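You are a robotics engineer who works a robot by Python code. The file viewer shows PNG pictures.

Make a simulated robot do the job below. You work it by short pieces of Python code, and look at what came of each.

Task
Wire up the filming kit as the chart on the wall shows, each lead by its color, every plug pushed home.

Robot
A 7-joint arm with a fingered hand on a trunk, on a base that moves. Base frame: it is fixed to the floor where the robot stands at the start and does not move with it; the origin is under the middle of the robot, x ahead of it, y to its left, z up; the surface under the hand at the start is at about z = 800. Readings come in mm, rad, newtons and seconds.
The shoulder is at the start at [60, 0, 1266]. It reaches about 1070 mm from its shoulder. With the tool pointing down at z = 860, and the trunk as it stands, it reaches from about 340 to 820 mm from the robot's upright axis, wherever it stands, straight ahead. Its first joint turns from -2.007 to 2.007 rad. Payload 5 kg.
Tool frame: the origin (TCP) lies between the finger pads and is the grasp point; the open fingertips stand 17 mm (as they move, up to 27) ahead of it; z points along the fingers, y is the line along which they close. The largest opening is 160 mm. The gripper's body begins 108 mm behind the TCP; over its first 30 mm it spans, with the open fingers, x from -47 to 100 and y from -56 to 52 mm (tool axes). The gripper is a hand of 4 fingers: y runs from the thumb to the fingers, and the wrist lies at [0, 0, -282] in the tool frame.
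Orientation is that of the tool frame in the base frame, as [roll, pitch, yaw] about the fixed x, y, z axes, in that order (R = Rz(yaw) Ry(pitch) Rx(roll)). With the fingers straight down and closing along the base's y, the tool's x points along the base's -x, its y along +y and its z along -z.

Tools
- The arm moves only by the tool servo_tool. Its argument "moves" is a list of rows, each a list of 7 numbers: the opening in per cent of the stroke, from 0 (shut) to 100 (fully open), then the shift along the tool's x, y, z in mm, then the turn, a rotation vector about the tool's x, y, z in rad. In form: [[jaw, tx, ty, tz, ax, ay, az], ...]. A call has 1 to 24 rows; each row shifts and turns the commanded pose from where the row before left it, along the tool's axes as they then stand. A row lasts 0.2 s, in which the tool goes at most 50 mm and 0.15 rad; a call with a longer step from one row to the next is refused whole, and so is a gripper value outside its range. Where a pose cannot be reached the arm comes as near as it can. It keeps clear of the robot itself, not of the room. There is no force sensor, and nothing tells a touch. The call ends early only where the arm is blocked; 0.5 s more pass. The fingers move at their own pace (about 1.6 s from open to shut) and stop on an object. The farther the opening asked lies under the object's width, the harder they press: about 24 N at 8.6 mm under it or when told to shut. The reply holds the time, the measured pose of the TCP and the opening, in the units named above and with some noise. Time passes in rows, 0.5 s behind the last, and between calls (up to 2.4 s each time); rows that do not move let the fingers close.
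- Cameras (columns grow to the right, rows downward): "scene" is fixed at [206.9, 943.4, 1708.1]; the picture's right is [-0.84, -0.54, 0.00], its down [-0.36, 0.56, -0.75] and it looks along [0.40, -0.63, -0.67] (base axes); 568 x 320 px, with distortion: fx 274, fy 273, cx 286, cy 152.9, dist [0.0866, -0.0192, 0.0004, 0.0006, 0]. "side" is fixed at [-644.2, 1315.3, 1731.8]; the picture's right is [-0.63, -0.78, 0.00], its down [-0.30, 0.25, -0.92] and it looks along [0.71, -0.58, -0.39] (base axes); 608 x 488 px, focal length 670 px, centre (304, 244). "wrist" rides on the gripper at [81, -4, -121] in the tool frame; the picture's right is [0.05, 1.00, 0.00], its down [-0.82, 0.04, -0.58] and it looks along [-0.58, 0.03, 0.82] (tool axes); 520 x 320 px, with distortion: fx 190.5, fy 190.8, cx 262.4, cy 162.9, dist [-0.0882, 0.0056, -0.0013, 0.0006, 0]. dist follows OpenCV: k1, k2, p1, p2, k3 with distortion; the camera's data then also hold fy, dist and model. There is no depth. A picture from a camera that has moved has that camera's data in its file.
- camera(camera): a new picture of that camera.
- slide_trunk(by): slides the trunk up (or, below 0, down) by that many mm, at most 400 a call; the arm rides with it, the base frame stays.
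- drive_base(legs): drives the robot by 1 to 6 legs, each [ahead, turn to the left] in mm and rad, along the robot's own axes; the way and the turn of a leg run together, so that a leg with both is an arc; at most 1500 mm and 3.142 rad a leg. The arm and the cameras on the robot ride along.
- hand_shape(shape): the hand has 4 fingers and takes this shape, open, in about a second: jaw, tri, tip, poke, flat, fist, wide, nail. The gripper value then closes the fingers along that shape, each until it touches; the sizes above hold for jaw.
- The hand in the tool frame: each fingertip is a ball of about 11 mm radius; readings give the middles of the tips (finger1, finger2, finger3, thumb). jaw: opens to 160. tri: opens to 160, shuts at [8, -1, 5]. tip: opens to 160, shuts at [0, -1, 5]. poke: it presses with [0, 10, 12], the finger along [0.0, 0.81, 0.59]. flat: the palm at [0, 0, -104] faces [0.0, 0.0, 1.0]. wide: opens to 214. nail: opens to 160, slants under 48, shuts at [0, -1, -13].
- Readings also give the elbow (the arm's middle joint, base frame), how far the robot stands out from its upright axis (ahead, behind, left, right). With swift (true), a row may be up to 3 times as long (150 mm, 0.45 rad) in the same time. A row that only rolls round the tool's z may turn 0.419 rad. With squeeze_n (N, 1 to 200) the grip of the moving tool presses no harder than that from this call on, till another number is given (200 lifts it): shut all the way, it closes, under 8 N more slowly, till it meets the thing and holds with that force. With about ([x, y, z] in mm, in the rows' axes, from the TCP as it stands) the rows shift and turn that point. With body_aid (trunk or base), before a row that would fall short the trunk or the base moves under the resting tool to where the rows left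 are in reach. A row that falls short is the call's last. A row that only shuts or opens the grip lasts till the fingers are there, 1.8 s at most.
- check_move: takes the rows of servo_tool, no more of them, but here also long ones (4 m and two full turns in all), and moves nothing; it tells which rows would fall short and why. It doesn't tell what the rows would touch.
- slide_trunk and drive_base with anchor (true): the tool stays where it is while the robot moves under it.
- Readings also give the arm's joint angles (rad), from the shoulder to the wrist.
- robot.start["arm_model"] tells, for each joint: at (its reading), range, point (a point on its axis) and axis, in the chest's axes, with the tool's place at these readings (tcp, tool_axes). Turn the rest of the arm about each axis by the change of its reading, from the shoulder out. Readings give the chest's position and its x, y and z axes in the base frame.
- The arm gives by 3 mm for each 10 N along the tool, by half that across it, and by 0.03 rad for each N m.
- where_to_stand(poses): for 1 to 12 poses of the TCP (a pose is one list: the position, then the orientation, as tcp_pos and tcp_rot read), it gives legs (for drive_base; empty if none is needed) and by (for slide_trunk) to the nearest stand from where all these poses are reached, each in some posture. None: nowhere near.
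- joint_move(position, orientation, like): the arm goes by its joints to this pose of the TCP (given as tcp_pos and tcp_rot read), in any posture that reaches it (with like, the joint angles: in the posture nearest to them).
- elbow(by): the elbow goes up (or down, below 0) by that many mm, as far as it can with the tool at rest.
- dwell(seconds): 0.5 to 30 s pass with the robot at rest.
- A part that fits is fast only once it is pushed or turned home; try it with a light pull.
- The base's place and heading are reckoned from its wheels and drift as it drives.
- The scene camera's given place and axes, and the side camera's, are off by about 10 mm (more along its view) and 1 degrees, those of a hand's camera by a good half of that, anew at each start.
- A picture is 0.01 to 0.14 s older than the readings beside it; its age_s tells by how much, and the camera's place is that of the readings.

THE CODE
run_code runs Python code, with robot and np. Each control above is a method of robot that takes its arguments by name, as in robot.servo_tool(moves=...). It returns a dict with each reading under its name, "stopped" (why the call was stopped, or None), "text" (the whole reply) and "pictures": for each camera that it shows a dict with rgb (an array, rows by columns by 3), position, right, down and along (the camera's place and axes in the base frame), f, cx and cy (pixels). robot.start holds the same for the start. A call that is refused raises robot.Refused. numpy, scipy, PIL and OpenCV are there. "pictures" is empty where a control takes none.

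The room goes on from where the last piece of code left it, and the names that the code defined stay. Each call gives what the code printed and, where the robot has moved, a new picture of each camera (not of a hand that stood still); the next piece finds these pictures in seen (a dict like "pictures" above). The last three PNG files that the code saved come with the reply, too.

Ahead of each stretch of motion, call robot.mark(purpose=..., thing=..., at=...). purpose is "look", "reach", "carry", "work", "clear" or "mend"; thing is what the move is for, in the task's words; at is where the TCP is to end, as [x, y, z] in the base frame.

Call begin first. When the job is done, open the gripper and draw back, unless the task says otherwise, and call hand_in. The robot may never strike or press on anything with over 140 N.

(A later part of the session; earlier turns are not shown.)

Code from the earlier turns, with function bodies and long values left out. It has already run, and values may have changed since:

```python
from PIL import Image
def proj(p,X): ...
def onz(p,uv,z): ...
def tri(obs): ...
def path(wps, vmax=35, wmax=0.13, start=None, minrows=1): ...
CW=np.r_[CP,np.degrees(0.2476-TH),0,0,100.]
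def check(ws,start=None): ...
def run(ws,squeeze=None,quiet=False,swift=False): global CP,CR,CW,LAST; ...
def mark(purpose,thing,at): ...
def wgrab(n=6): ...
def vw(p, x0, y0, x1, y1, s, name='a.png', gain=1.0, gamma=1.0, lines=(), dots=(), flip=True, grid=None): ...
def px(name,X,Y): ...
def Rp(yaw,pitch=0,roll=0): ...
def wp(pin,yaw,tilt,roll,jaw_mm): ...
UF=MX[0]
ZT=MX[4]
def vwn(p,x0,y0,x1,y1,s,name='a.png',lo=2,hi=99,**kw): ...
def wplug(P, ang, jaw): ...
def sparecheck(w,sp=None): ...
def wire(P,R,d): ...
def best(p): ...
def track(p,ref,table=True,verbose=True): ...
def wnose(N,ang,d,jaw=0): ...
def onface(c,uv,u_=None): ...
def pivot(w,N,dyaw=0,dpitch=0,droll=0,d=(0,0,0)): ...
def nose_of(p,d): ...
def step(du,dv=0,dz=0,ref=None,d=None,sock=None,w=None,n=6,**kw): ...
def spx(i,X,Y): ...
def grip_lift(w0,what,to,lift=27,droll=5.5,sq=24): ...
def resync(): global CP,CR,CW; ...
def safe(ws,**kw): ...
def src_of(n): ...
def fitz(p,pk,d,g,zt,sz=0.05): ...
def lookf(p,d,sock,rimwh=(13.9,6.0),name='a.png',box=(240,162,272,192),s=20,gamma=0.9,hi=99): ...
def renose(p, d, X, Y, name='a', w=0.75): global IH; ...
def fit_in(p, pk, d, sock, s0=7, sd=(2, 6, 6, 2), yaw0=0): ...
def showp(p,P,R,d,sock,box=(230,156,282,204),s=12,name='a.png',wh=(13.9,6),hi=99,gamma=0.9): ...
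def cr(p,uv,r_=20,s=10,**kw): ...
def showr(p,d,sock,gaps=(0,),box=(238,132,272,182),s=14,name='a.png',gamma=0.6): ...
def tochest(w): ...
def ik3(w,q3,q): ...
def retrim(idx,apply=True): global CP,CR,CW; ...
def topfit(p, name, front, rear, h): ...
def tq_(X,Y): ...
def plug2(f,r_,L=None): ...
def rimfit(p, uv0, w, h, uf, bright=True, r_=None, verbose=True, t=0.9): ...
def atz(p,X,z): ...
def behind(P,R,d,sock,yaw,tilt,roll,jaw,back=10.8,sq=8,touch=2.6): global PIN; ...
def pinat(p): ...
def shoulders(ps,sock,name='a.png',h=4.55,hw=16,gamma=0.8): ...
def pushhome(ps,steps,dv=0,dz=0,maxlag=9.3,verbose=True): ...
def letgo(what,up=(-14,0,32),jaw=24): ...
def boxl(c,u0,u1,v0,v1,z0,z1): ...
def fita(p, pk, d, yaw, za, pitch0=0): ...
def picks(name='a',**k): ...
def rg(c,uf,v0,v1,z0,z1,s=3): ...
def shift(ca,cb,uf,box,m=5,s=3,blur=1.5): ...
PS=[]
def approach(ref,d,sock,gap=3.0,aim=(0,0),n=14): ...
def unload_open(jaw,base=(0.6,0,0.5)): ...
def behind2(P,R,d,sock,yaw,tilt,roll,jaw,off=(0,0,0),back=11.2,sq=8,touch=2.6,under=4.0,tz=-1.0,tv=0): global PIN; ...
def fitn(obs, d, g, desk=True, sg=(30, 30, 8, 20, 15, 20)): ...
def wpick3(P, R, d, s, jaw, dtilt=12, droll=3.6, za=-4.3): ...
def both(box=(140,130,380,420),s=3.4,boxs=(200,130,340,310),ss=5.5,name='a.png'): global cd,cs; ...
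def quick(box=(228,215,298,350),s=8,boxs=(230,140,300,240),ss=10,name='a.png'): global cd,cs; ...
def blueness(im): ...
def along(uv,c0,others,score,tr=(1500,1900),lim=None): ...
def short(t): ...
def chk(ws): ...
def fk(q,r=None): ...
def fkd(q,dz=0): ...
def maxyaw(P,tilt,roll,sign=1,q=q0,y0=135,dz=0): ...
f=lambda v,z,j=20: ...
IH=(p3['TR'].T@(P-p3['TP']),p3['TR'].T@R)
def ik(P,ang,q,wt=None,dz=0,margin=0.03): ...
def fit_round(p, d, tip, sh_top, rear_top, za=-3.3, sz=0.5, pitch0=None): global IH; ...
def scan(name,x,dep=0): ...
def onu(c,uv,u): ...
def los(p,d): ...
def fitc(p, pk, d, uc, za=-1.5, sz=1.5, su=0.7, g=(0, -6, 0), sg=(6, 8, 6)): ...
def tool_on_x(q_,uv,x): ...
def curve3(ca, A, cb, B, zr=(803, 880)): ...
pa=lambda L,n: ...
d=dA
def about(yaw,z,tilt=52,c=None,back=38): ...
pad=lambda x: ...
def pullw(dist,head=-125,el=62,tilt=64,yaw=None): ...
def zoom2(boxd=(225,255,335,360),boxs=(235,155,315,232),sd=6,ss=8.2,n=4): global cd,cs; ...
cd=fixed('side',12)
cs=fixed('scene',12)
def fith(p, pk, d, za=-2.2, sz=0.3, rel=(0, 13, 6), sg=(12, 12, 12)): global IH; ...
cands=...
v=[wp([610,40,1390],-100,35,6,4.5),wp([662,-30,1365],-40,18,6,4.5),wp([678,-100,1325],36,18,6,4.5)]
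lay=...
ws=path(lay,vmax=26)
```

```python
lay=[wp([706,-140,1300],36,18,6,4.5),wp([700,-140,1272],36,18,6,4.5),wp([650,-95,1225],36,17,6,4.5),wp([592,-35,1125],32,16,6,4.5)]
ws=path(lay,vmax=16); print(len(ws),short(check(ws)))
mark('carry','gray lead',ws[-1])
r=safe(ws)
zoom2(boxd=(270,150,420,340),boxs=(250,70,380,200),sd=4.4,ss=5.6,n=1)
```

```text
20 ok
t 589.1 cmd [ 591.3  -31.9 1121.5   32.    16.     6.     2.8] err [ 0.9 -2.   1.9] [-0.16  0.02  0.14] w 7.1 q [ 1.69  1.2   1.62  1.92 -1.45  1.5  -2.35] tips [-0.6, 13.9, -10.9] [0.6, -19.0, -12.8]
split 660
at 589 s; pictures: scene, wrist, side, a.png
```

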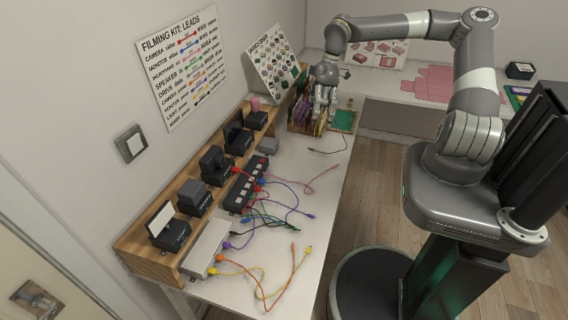

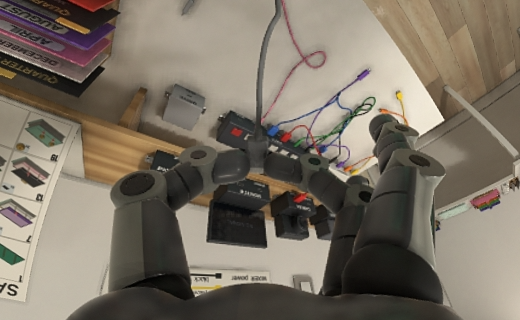

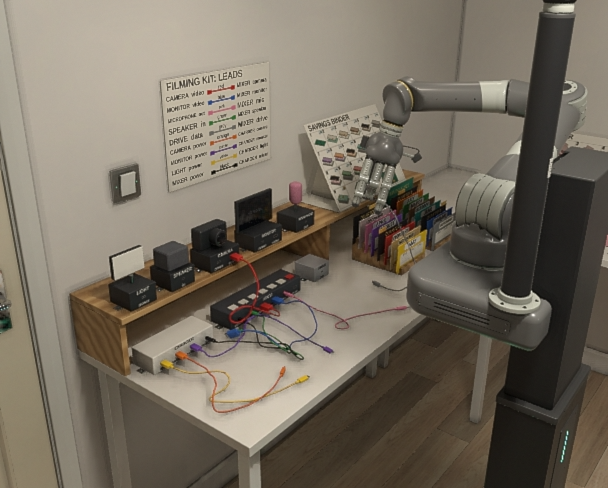

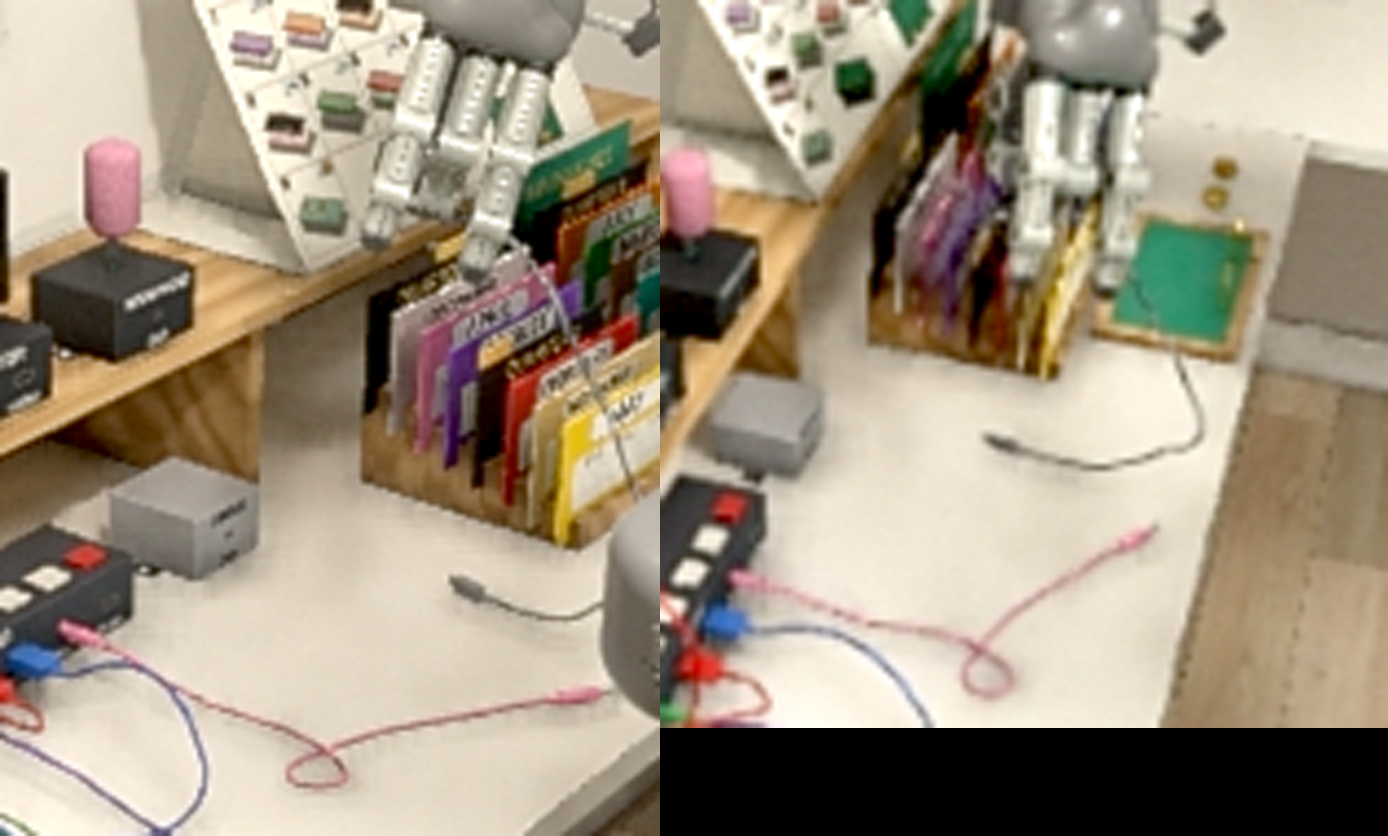

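```python
seen_=set()
for q_ in PS:
    j=round(q_['CW'][6]*1.6,1); t=q_['tips']
    if j>7 and j not in seen_: seen_.add(j); print(j,'ball dist',round(t[1][1]-t[3][1],1),t[1],t[3],t[2])
print(onz(cs,px('s',325,437),ZT+3),onz(cs,px('s',352,445),ZT+3))
def wrel(P,yaw,pitch,roll,jaw): return wplug(P,[yaw,pitch,roll],jaw)
wS=wplug([690,-8,ZT+3.85+9],[2,0,0],4.5); print(wS,sparecheck(wS))
lay=[wp([612,-5,1020],24,15,6,4.5),wp([655,2,905],12,13.5,6,4.5),wS+np.r_[-2,0,14,0,0,3,0],wS+np.r_[0,0,0,0,0,3,0]]
ws=path(lay,vmax=28); print(len(ws),short(check(ws)),sparecheck(ws[-1]))
```

```text
22.0 ball dist 46.2 [  0.   21.5 -10.7] [ -0.3 -24.7 -13.6] [-29.5 123.5 -14.6]
24.0 ball dist 46.3 [  0.   21.5 -11.7] [  0.  -24.8 -14.6] [-29.3 122.6 -12.1]
12.0 ball dist 32.5 [  0.3  14.  -13.1] [  0.4 -18.5 -15.1] [-30.8 123.2 -13.5]
[ 630.477 -148.153  805.42 ] [ 604.653 -145.128  805.42 ]
[682.901  -6.246 813.205   1.21   12.276   2.916   2.812] [array([711.1,  87.8, 820.1]), array([651.8,  87.9, 807.5])]
13 ok [array([711.1,  87.3, 825. ]), array([651.8,  88.1, 812.5])]
at 589 s; pictures: scene, wrist, side
```

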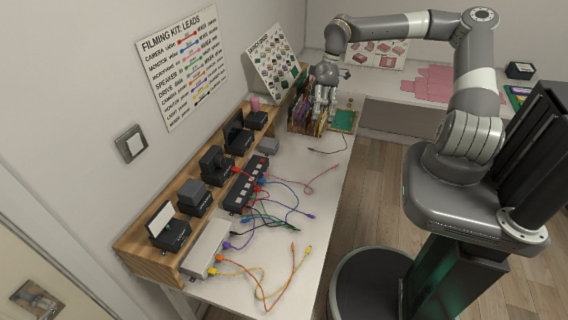

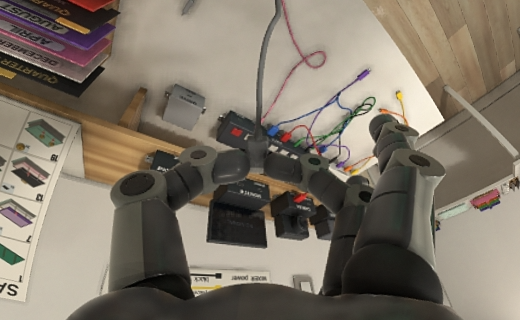

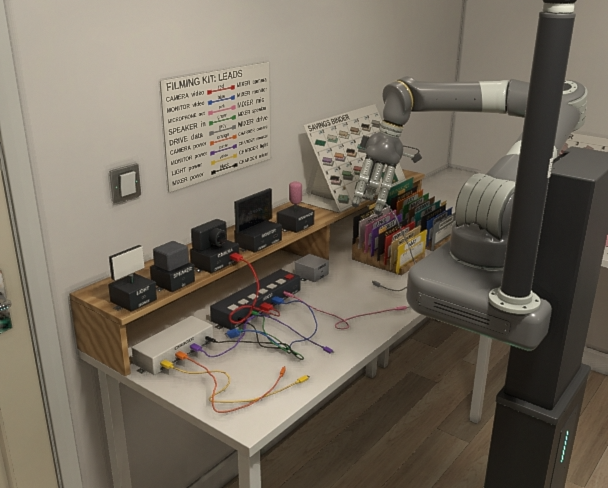

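```python
wS=wplug([688,-8,ZT+3.85+11],[2,0,3],4.5)
lay=[wp([612,-5,1020],24,15,6,4.5),wp([655,2,905],12,13.5,6,4.5),wS+np.r_[-2,0,16,0,0,0,0],wS]
ws=path(lay,vmax=26); mark('mend','gray big plug (slid in the pinch)',ws[-1])
r=safe(ws)
p=wgrab(6); PS.append(p)
zoom2(boxd=(270,190,420,360),boxs=(250,100,380,220),sd=4.4,ss=5.6,n=2)
vw(p,130,0,400,260,3.6,'b.png',gamma=0.8);
```

```text
t 592.4 cmd [680.9  -6.1 815.3   1.2  12.2   5.9   2.8] err [ 1.9 -1.8 -0.1] [-0.11 -0.15  0.02] w 7.1 q [ 1.33  1.6   1.16  1.74 -1.97  1.1  -1.43] tips [-0.6, 13.9, -10.9] [0.6, -19.0, -12.8]
split 660
at 592 s; pictures: scene, wrist, side, a.png, b.png
```

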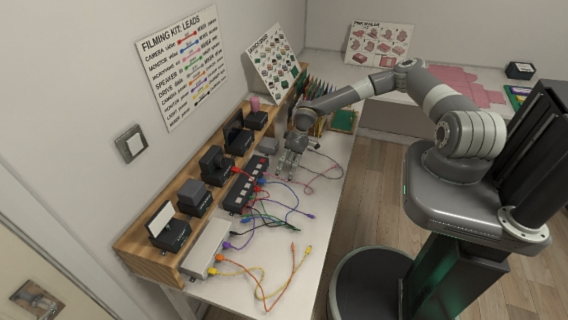

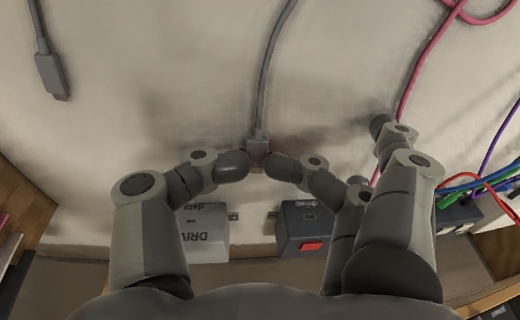

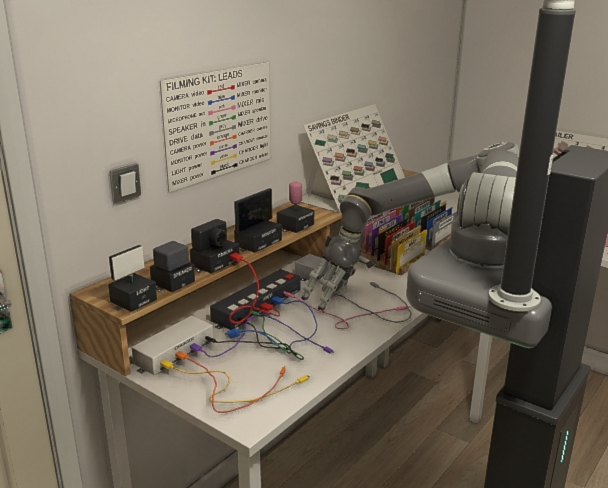

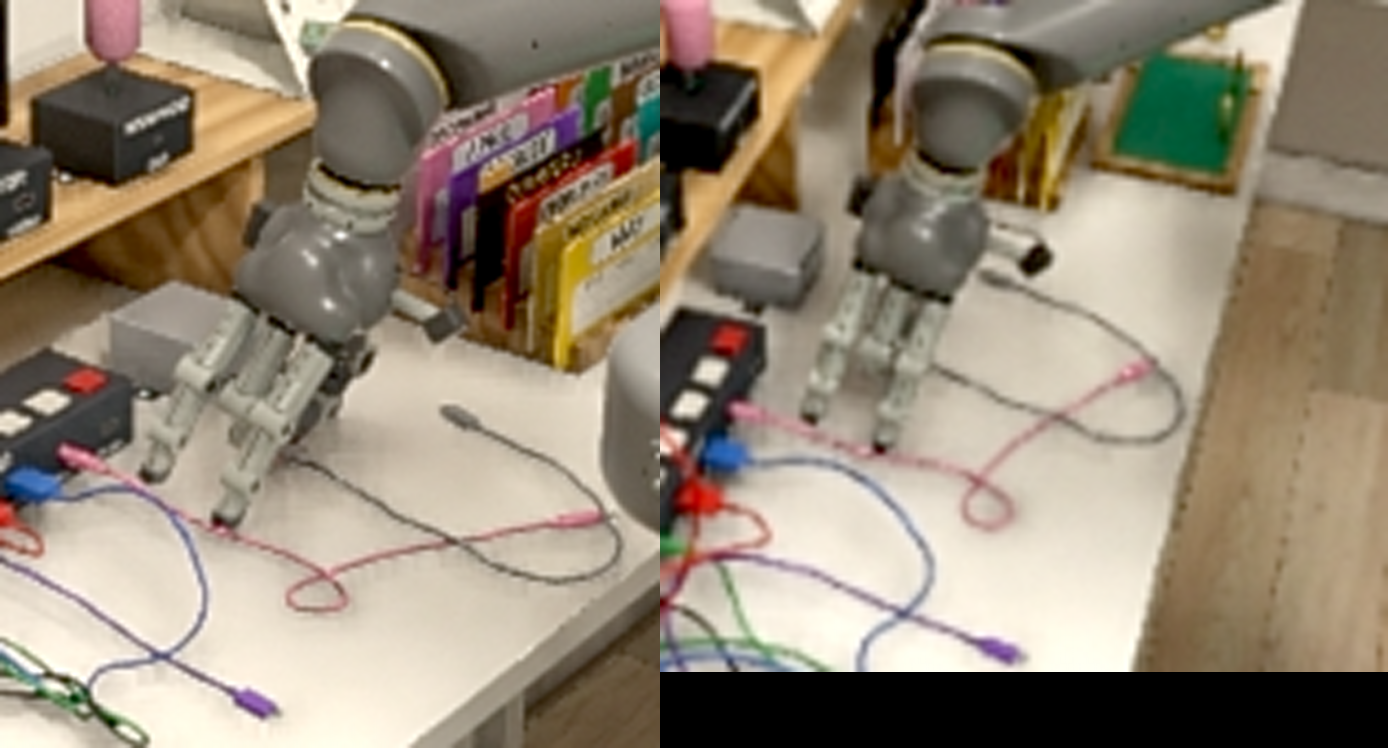

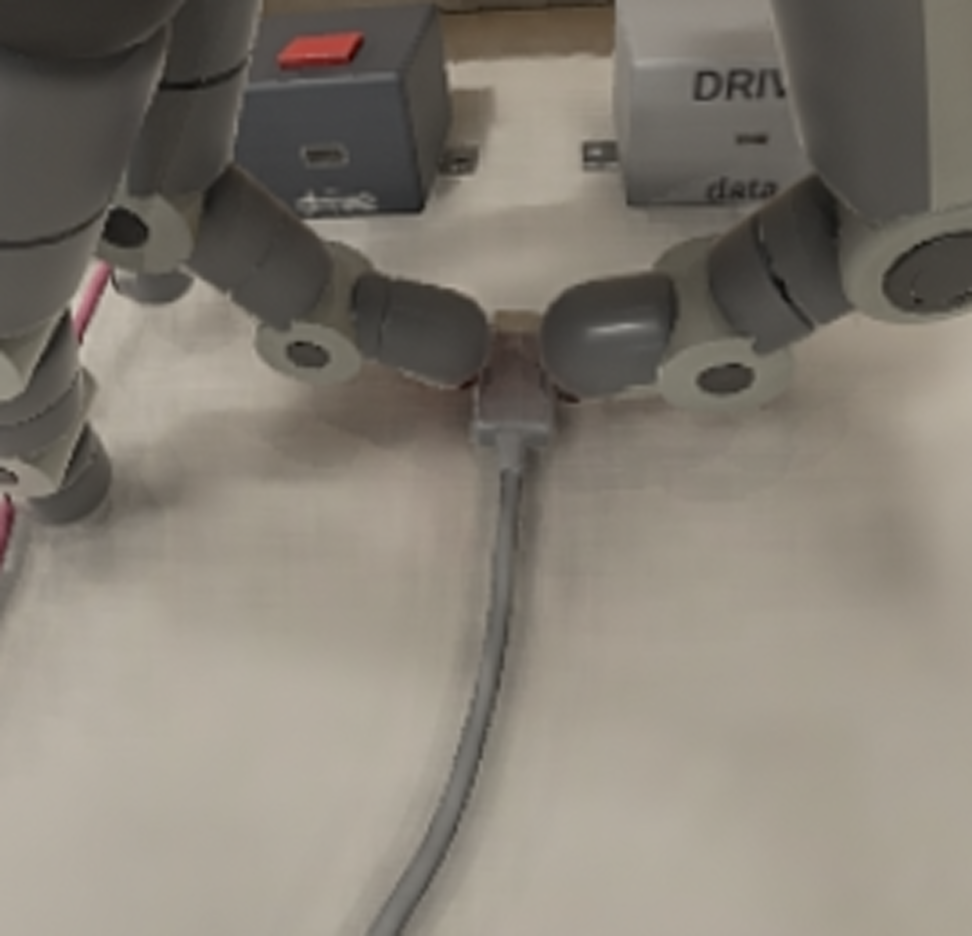

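```python
ref=p; c=best(p)
print('sockets',onface(c,px('b',325,155),UF),onface(c,px('b',752,138),UF), 'mixer corner',onz(c,px('b',422,211),ZT),'drive corner',onz(c,px('b',628,205),ZT))
w0=CW+np.r_[0,0,-3,0,0,1.5,0]; w1=CW+np.r_[0,0,-6.5,0,0,0,0]; w1[6]=19/1.6
w2=w1+np.r_[-8,0,8,0,5,0,0]
r=run([w0,w1,w1,w1],squeeze=200,quiet=True)
r=run([(w1+w2)/2,w2])
p=wgrab(8); track(p,ref); PS.append(p); print(p['tips'])
vwn(p,228,118,292,192,12,'a.png',gamma=0.8);
```

```text
sockets [774.22   57.794 825.423] [774.754 -79.141 825.677] mixer corner [775.008  28.629 802.42 ] drive corner [775.118 -41.746 802.42 ]
t 594.4 cmd [672.9  -6.1 816.8   1.2  17.2   5.9  11.9] err [ 2.  -1.9 -0.2] [-0.19  0.01 -0.03] w 18.9 q [ 1.41  1.61  1.15  1.83 -2.06  1.01 -1.33] tips [0.2, 20.2, -10.7] [-0.2, -23.6, -13.2]
track [ 0.11 -0.82  0.92] [-0.25 -0.03 -0.13] sd [0.15 0.13 0.15] n 17 14 res 0.09
[[ 29.9 113.1  -5.2]
 [  0.2  20.2 -10.7]
 [-30.1 114.6  -5.9]
 [ -0.2 -23.6 -13.2]]
at 595 s; pictures: scene, wrist, side, a.png
```

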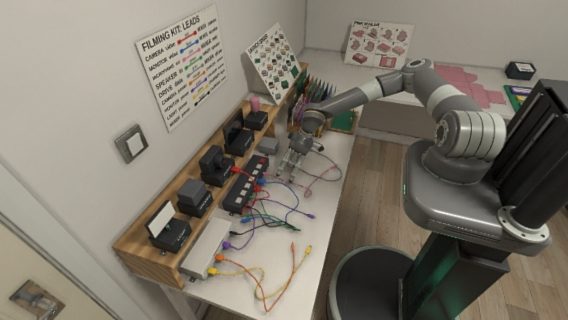

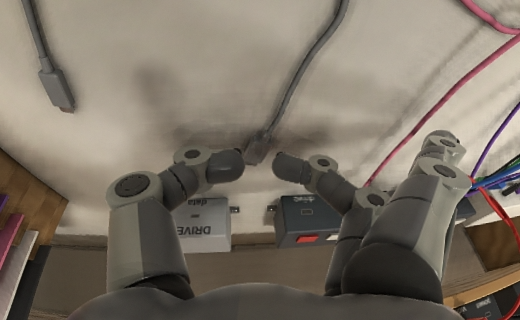

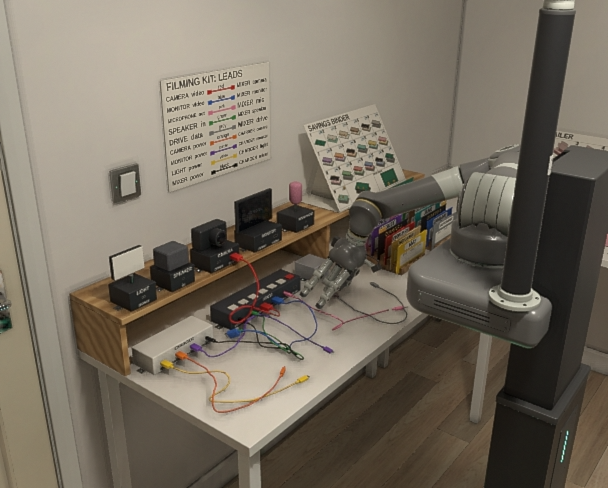

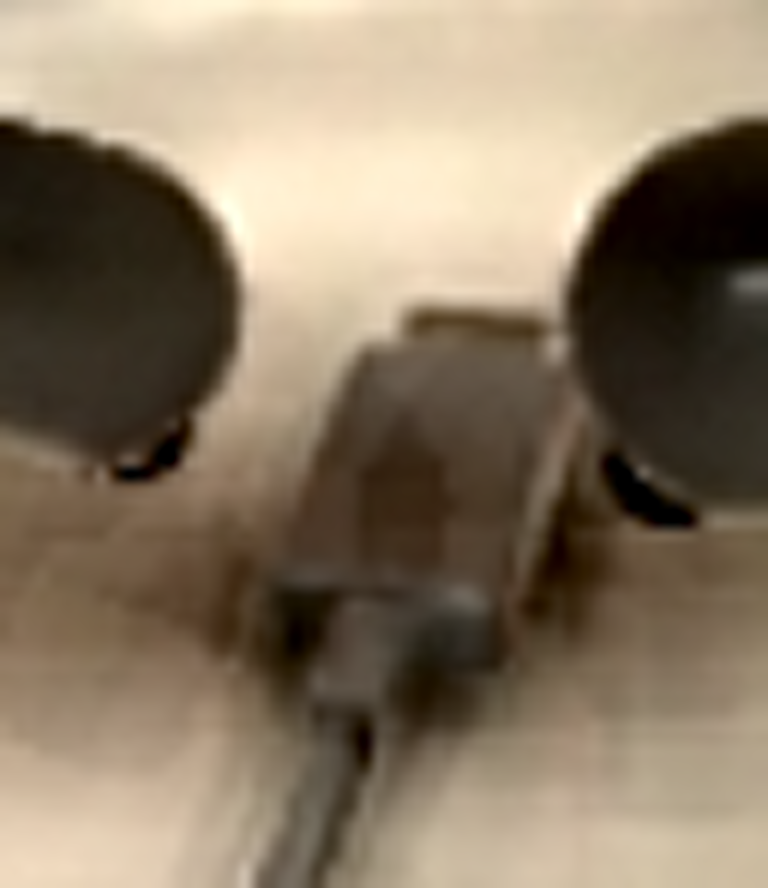

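```python
pk=picks('a',flt=(362,345),frt=(572,350),rlt=(272,580),rrt=(497,590),rrb=(500,668),tlt=(408,312),trt=(555,318))
P,R=fitn([(best(p),pk,0.4)],d,np.array([688,-12,806.3,-15,0,0]),sg=(30,30,3,20,4,6))
c=best(p); box=(228,118,292,192)
Image.fromarray(vwn(p,*box,12,None,gamma=0.8,lines=[(proj(c,l),(0,255,0)) for l in wire(P,R,d)])).save('b.png')
for t in (12,20):
    w=wpick3(P,R,d,6.5,19,dtilt=t,droll=6,za=-2.8); print(w.round(1),sparecheck(w),sparecheck(w,[[30.7,94.4,4.1],0,[-29.9,93.7,4.3]]))
```

```text
shoulder [690.3 -11.6 806.7] ang [-9.7 -0.8 -3.8] rear [664.5  -7.2 807.1] cost 5.7
[671.8  -6.3 804.3  -9.8  11.2   2.2  11.9] [array([719.1, 101.3, 820.3]), array([661.1, 110.3, 808. ])] [array([717.4,  80.8, 809.5]), array([659.,  92., 798.])]
[672.2  -6.4 804.4  -9.8  19.2   2.2  11.9] [array([717.6, 101.4, 824.3]), array([661.9, 110.3, 803.8])] [array([717.2,  80.7, 813.8]), array([661. ,  91.8, 794.1])]
at 595 s; pictures: b.png
```

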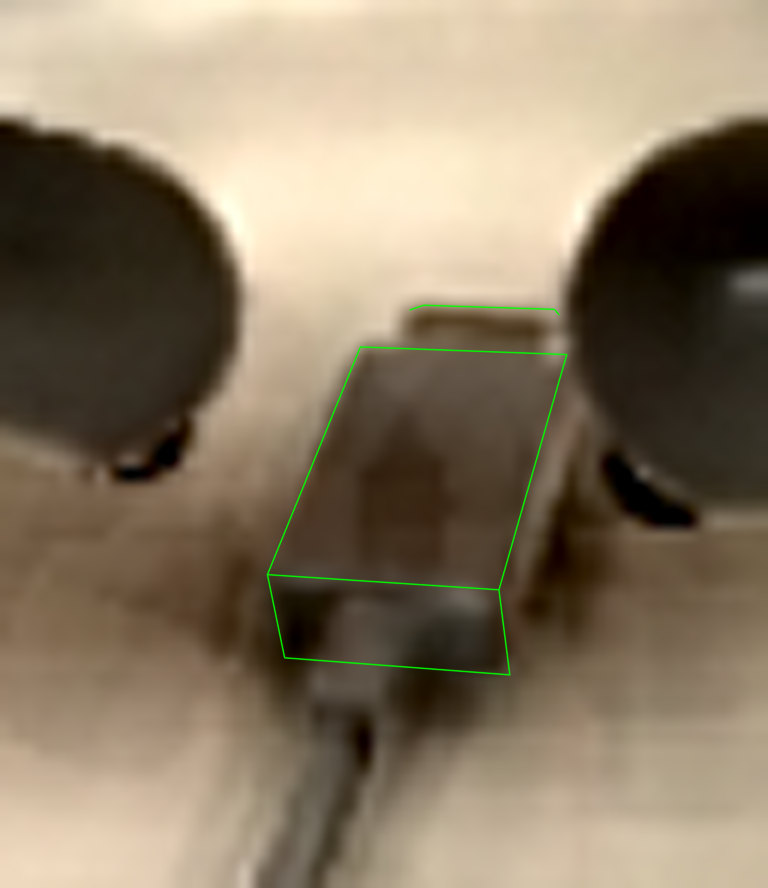

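```python
R0=Rp(-9.7,0,0); P0=np.array([690.3,-11.6,806.25]); off=p['TP']-p['CP']
w0=wpick3(P0,R0,d,6.3,19,dtilt=17,droll=8,za=-3.1); w0[:3]-=off*[1,1,0.8]; print(w0.round(2))
mark('reach','gray big plug',w0)
r=run([CW*0.4+w0*0.6+np.r_[0,0,2,0,0,0,0],w0])
sockA=np.array([774.8,57.8,825.4]); sockC=np.array([774.8,-79.1,825.6])
r=grip_lift(w0,'gray big plug',sockA,lift=22,droll=2,sq=10)
p=wgrab(8); track(p,ref); PS.append(p); print(p['tips'])
vwn(p,232,136,284,194,14,'a.png',gamma=0.8);
```

```text
[671.87  -5.23 802.85  -9.7   17.     8.    11.88]
t 595.8 cmd [671.9  -5.2 802.9  -9.7  17.    8.   11.9] err [ 1.2 -0.9  1.1] [ 0.03 -0.02  0.03] w 18.9 q [ 1.42  1.65  1.15  1.84 -2.14  1.03 -1.11] tips [0.2, 20.2, -10.7] [0.0, -22.1, -13.6]
t 596.9 cmd [671.9  -5.2 802.9  -9.7  17.    8.    0. ] err [ 1.1 -0.8  1.4] [-0.06  0.06  0.06] w 10.2 q [ 1.42  1.65  1.15  1.84 -2.14  1.03 -1.11] tips [0.6, 14.4, -12.0] [-0.2, -19.1, -14.0]
t 598.1 cmd [671.9  -5.2 824.9  -9.7  17.   10.    0. ] err [ 1.3 -0.1  0.5] [-0.12 -0.09 -0.09] w 8.9 q [ 1.45  1.65  1.19  1.86 -2.1   1.04 -1.15] tips [0.6, 14.4, -12.0] [-0.2, -19.1, -14.0]
track [ 0.06 -0.08  2.47] [-0.   -0.15 -0.02] sd [0.19 0.19 0.19] n 12 13 res 0.07
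[[ 29.6  95.1   3.6]
 [  0.6  14.4 -12. ]
 [-30.1  95.5   5.5]
 [ -0.2 -19.1 -14. ]]
at 598 s; pictures: scene, wrist, side, a.png
```

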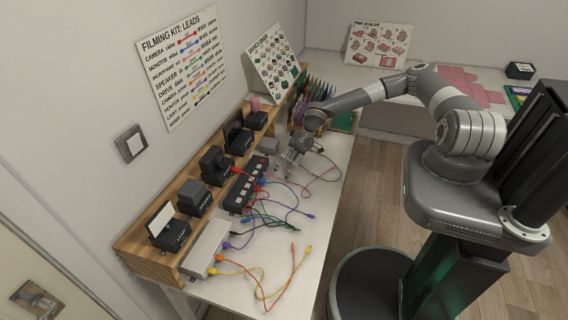

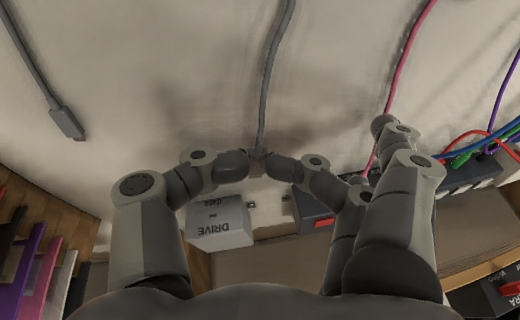

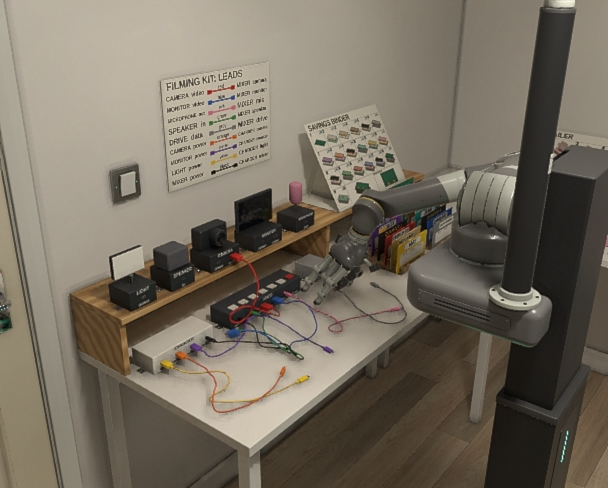

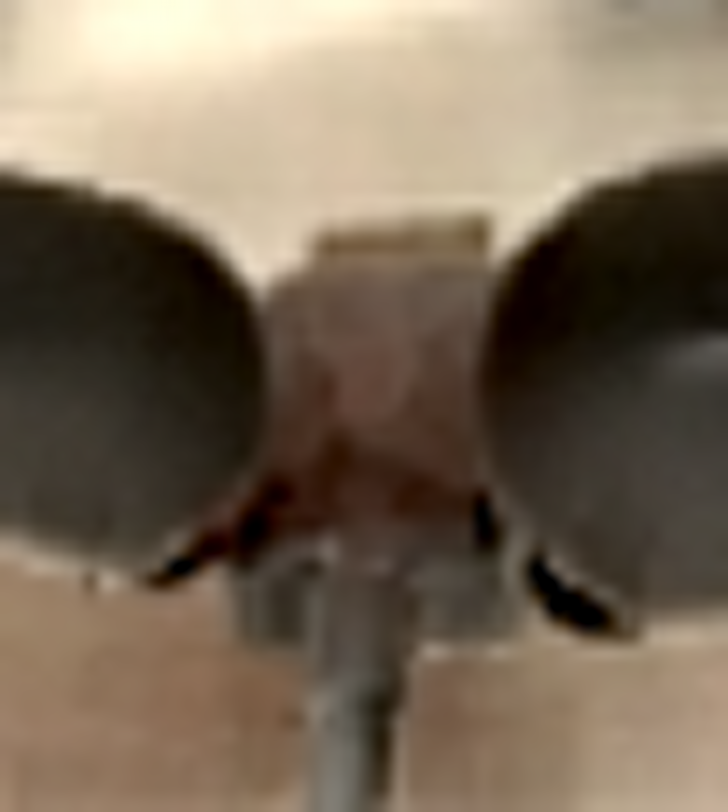

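```python
pk=picks('a',nlt=(317,232),nrt=(486,217),rlb=(238,644),rrb=(508,640),rlt=(236,558),rrt=(506,552),flt=(285,272))
y=fith(p,pk,d,rel=(0,17,8),sg=(8,6,6))
c=best(p); P,R=p['TP']+p['TR']@IH[0],p['TR']@IH[1]; box=(232,136,284,194)
Image.fromarray(vwn(p,*box,14,None,gamma=0.8,lines=[(proj(c,l),(0,255,0)) for l in wire(P,R,d)])).save('b.png')
for yw,ro in ((6,0),(8,0),(8,2)):
    w=wnose(sockA+[3,0,0],[yw,0,ro],d); print(w.round(1),sparecheck(w))
```

```text
shoulder [-17.23  -3.15   3.06] nose [-25.86  -3.41   5.58] hand ang [ 1.6 16.5  6.1] cost 25.3 fat -0.86 [-3.2  2.1  1.5 -0.8 -1.1 -1.9 -1.1 -2.6  1.6  2.5 -0.5  1.6  2.7 -0.4]
[751.2  57.9 823.8   7.6  16.5   6.1   0. ] [array([768.7, 155.7, 837.2]), array([711.3, 149.2, 822.1])]
[751.2  56.9 823.8   9.6  16.5   6.1   0. ] [array([765.3, 155.3, 837.2]), array([708.2, 146.8, 822.1])]
[751.2  57.  823.9   9.7  16.5   8.1   0. ] [array([765.4, 154.8, 840.6]), array([708.2, 146.9, 825.5])]
at 598 s; pictures: b.png
```

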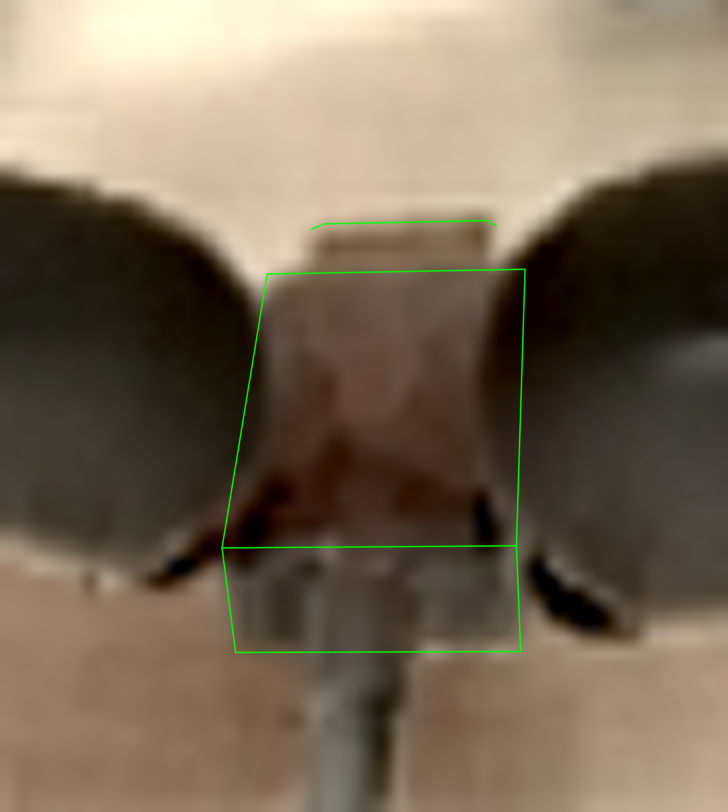

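```python
y=fith(p,pk,d,za=-1.2,rel=(0,17,8.5),sg=(4,4,1.5))
off=p['TP']-p['CP']
w1=wnose(sockA+[-9,-1.2,0.5],[9,0,1],d); w1[:3]-=off*[1,1,0.7]; print(w1.round(1),sparecheck(w1))
wm=(CW+w1)/2+np.r_[-8,6,10,2,0,2,0]
mark('carry','gray big plug',w1)
r=run(path([wm,w1+np.r_[-8,-1,2,0,0,1,0],w1],vmax=18),squeeze=16)
p=wgrab(12); track(p,ref); PS.append(p); print(nose_of(p,d)-sockA)
lookf(p,d,sockA,rimwh=(13.7,6.9),box=(236,160,280,200),s=15,gamma=0.7)
```

```text
shoulder [-18.08  -3.19   4.13] nose [-26.73  -3.46   6.59] hand ang [ 1.7 16.1  6.7] cost 24.0 fat -0.72 [-3.2  2.   1.3 -0.6 -1.3 -1.8 -1.1 -2.2  1.7  2.1 -0.2  1.6  2.8 -0.7]
[738.   55.1 823.6  10.7  16.1   7.7   0. ] [array([750.4, 153.3, 839.4]), array([693.2, 144.1, 824.8])]
t 600.0 cmd [738.   55.1 823.6  10.7  16.1   7.7   0. ] err [ 2.3 -0.1  0.4] [ 0.05  0.14 -0.1 ] w 7.7 q [ 1.2   1.64  1.22  1.65 -1.92  1.08 -1.56] tips [-0.6, 13.8, -10.4] [0.3, -17.8, -13.8]
track [0.97 0.98 0.92] [ 0.06  0.12 -0.08] sd [0.58 0.36 0.38] n 9 0 res 0.07
[-8.091 -0.179 -0.366]
at 600 s; pictures: scene, wrist, side, a.png
```

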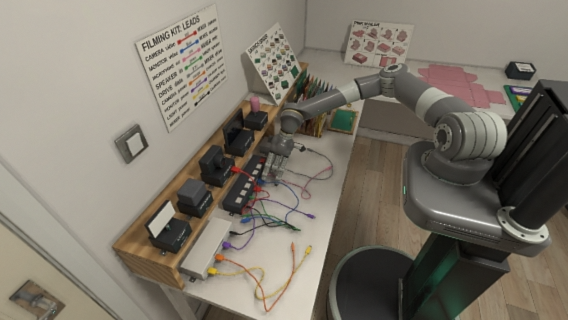

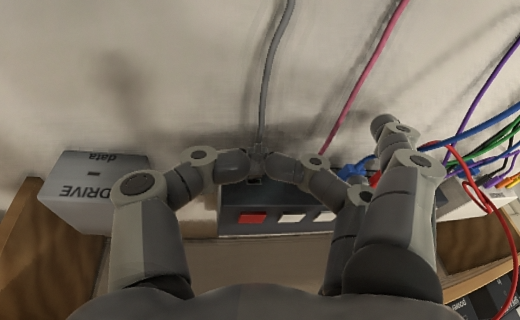

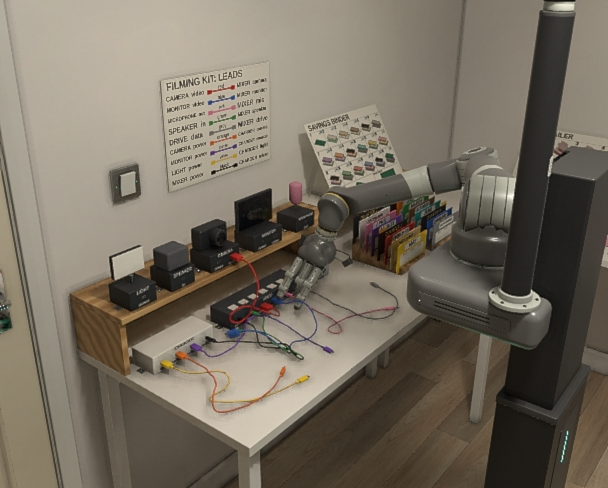

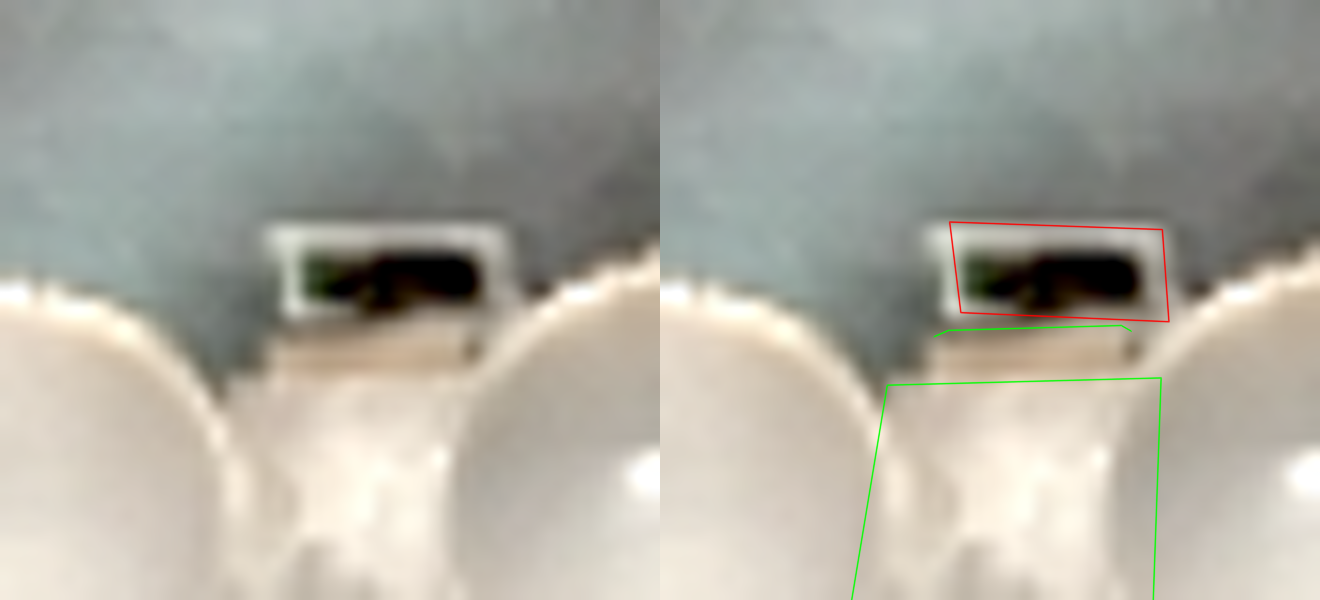

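```python
ref=p
sock=rimfit(p,px('a',392,272),13.7,6.9,UF)
c=best(p); print(onface(c,px('a',282,235),UF),onface(c,px('a',497,236),UF),onface(c,px('a',293,310),UF))
renose(p,d,372,326)
print(nose_of(p,d)-sock)
```

```text
socket [774.22  58.21 825.13] size [13.13  6.64] score 13.7
[774.192  65.047 828.213] [774.246  51.173 828.686] [774.193  64.943 822.508]
renose [-0.11 -0.19] [-0.03  0.05 -0.02]
[-7.51  -0.469  0.002]
at 600 s; pictures: none, as the robot has not moved
```

```python
sock=np.array([774.22,58.15,825.2]); mark('work','gray big plug into MIXER drive',CW+np.r_[12,0,0,0,0,0,0])
e=nose_of(p,d)-sock
p=step(-e[0]-2.8,-e[1]-0.1,-e[2],ref,d,sock,n=12,squeeze=24)
lookf(p,d,sock,rimwh=(13.7,6.9),box=(238,164,274,192),s=18,gamma=0.7); print(p['tips'])
```

```text
lag [1.38 0.84 1.52] rot [ 0.05  0.06 -0.17] nose-sock [-2.39 -0.29  0.64] w 7.0 [-0.6, 13.8, -10.4] [0.2, -17.5, -12.3]
[[ 29.6  95.1   3.6]
 [ -0.6  13.8 -10.4]
 [-30.1  95.5   5.5]
 [  0.2 -17.5 -12.3]]
at 601 s; pictures: scene, wrist, side, a.png
```

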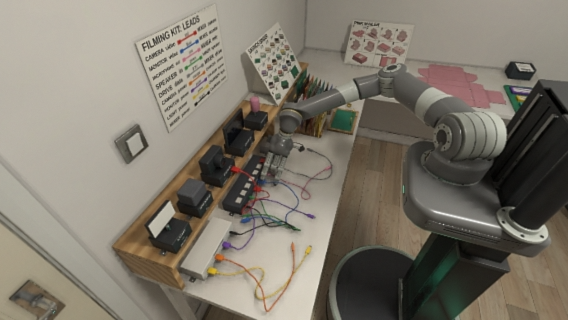

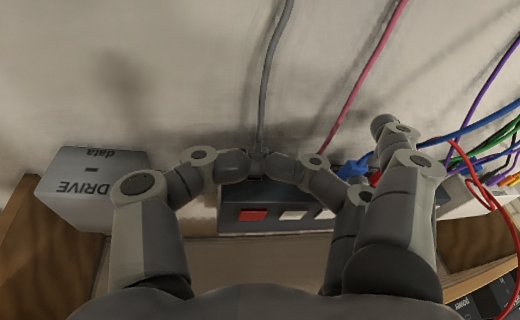

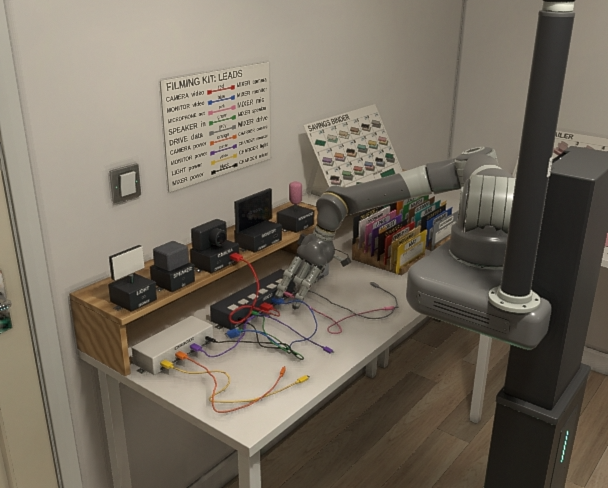

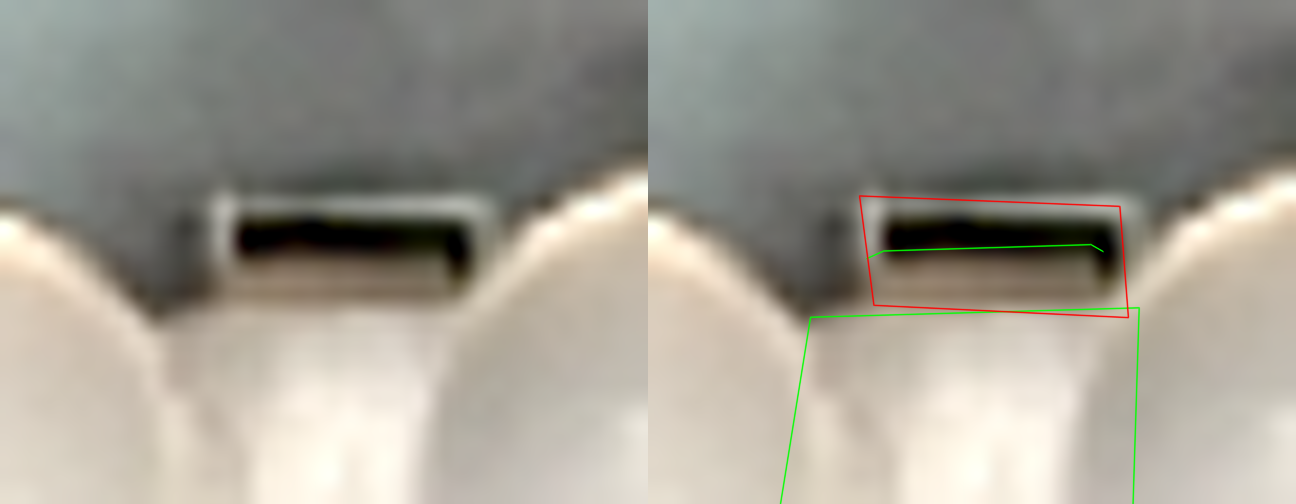

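```python
c=best(p); a_,b_=onface(c,px('a',225,205),UF),onface(c,px('a',485,208),UF); print(a_,b_)
sock=np.array([774.22,(a_[1]+b_[1])/2,(a_[2]+b_[2])/2-3.35]); print(sock)
renose(p,d,336,256); e=nose_of(p,d)-sock; print(e)
ps=[]
p=step(2.0,-e[1]+0.1,-e[2],ref,d,sock,n=8); ps.append(p)
e=nose_of(p,d)-sock
p=step(2.5,0.3,0,ref,d,sock,n=8); ps.append(p)
Image.fromarray(np.hstack([vwn(q_,238,150,278,192,14,None,gamma=0.7) for q_ in ps])).save('a.png')
```

```text
[774.195  64.31  828.109] [774.248  50.612 828.539]
[774.22   57.461 824.974]
renose [ 0.62 -0.14] [0.14 0.04 0.12]
[-2.536  0.539  0.426]
lag [0.59 0.81 2.  ] rot [ 0.04  0.05 -0.14] nose-sock [-1.32  0.09  0.47] w 6.4 [-0.6, 13.8, -10.4] [0.2, -17.5, -12.3]
lag [-1.18  0.82  2.12] rot [ 0.1   0.08 -0.15] nose-sock [-0.6   0.4   0.59] w 6.4 [-0.6, 13.8, -10.4] [0.2, -17.5, -12.3]
at 601 s; pictures: scene, wrist, side, a.png
```

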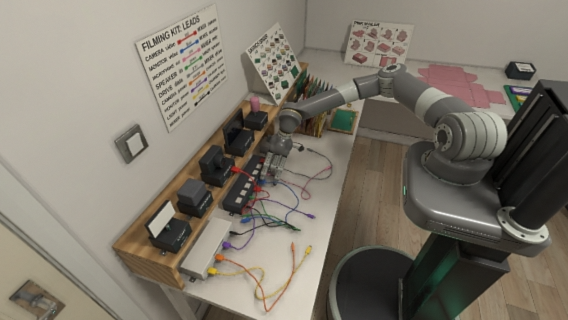

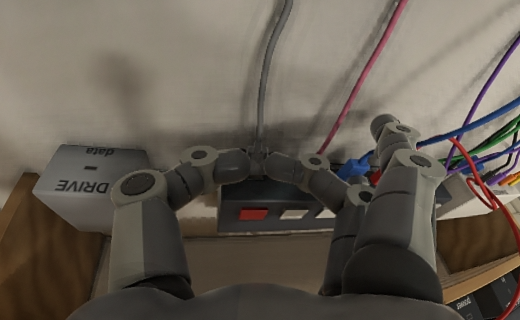

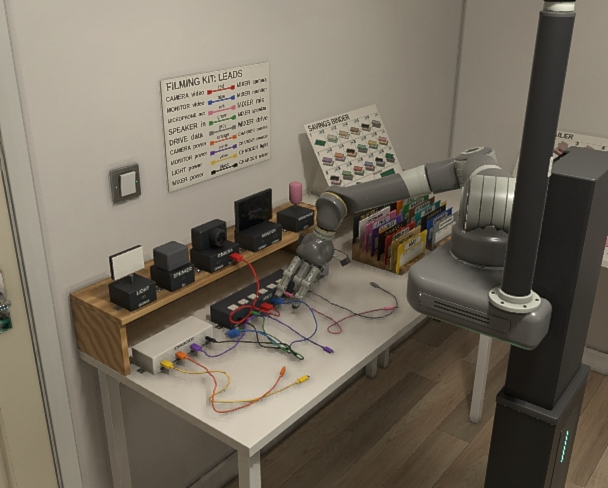

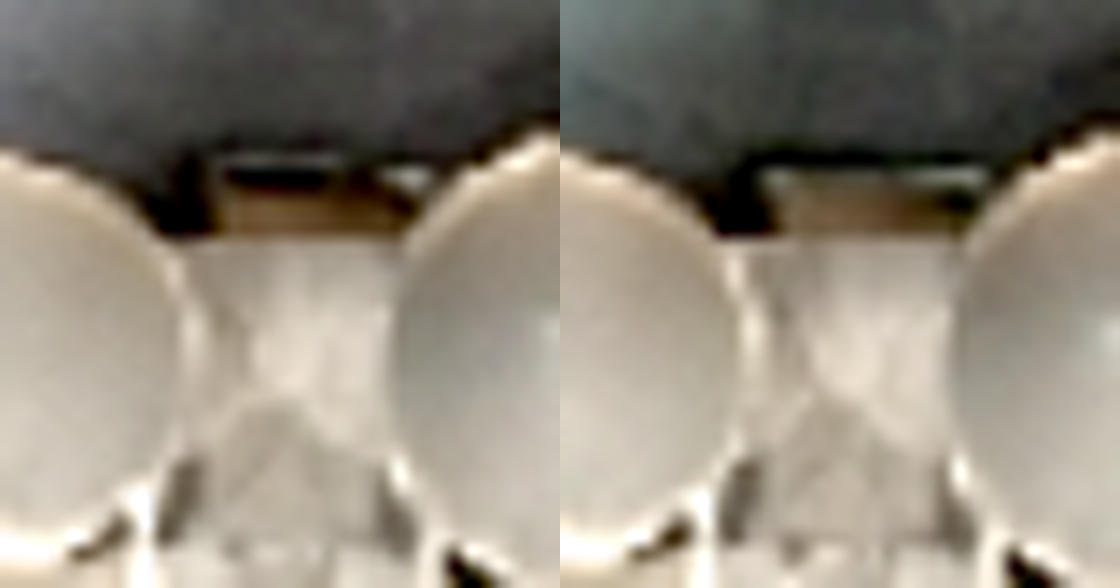

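```python
p=wgrab(24); track(p,ref); PS.append(p); print(nose_of(p,d)-sock,p['tips'])
lookf(p,d,sock,rimwh=(13.7,6.9),box=(240,166,272,188),s=21,gamma=0.6,hi=90)
w=np.r_[p['TP'],CW[3:]]; print(sparecheck(w))
vwn(p,300,130,420,230,8,'b.png',gamma=0.6);
```

```text
track [-1.18  0.82  2.12] [ 0.1   0.08 -0.15] sd [0.19 0.2  0.15] n 22 8 res 0.07
[-0.595  0.395  0.589] [[ 29.6  95.1   3.6]
 [ -0.6  13.8 -10.4]
 [-30.1  95.5   5.5]
 [  0.2 -17.5 -12.3]]
[array([758.4, 154.3, 841.2]), array([701.3, 145.1, 826.5])]
at 601 s; pictures: a.png, b.png
```

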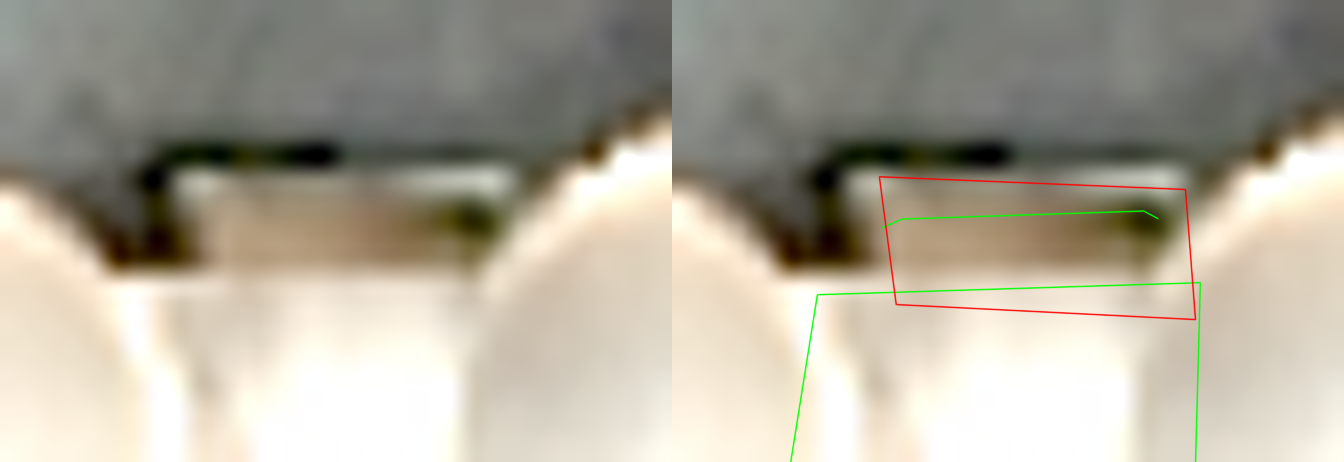

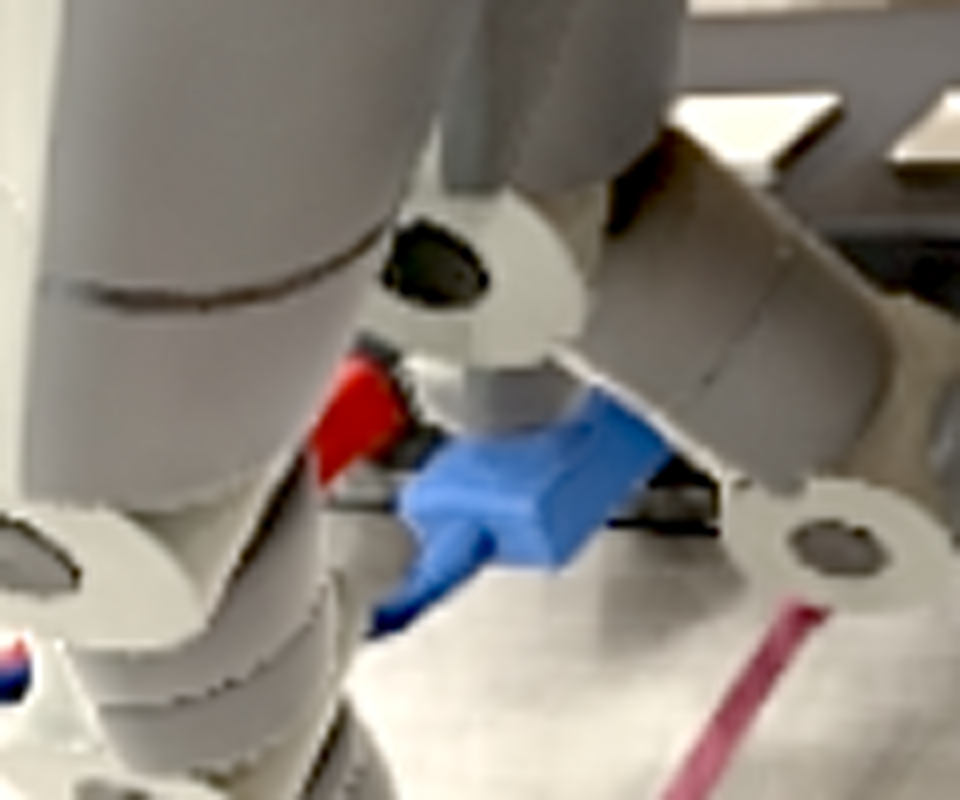

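```python
renose(p,d,322,198); e=nose_of(p,d)-sock; print(e)
N=nose_of(p,d)-(p['TP']-p['CP'])
wa=CW+np.r_[-2.6,0,0,0,0,0,0]; wb=pivot(CW,N,droll=1.3,d=(-2.8,-0.75,-1.1)); wc=wb+np.r_[2.6,0,0,0,0,0,0]
ps=[]
p=step(0,ref=ref,d=d,sock=sock,w=[wa,wb,wb,wc],n=12); ps.append(p)
lookf(p,d,sock,rimwh=(13.7,6.9),box=(240,166,272,188),s=21,gamma=0.6,hi=90)
```

```text
renose [-0.92 -1.7 ] [-0.2   0.44 -0.17]
[-0.626  1.536  1.425]
lag [-0.76  0.84  2.16] rot [-0.11 -0.17 -0.18] nose-sock [-0.42  0.8   0.47] w 6.4 [-0.6, 13.8, -10.4] [0.2, -17.5, -12.3]
at 602 s; pictures: scene, wrist, side, a.png
```

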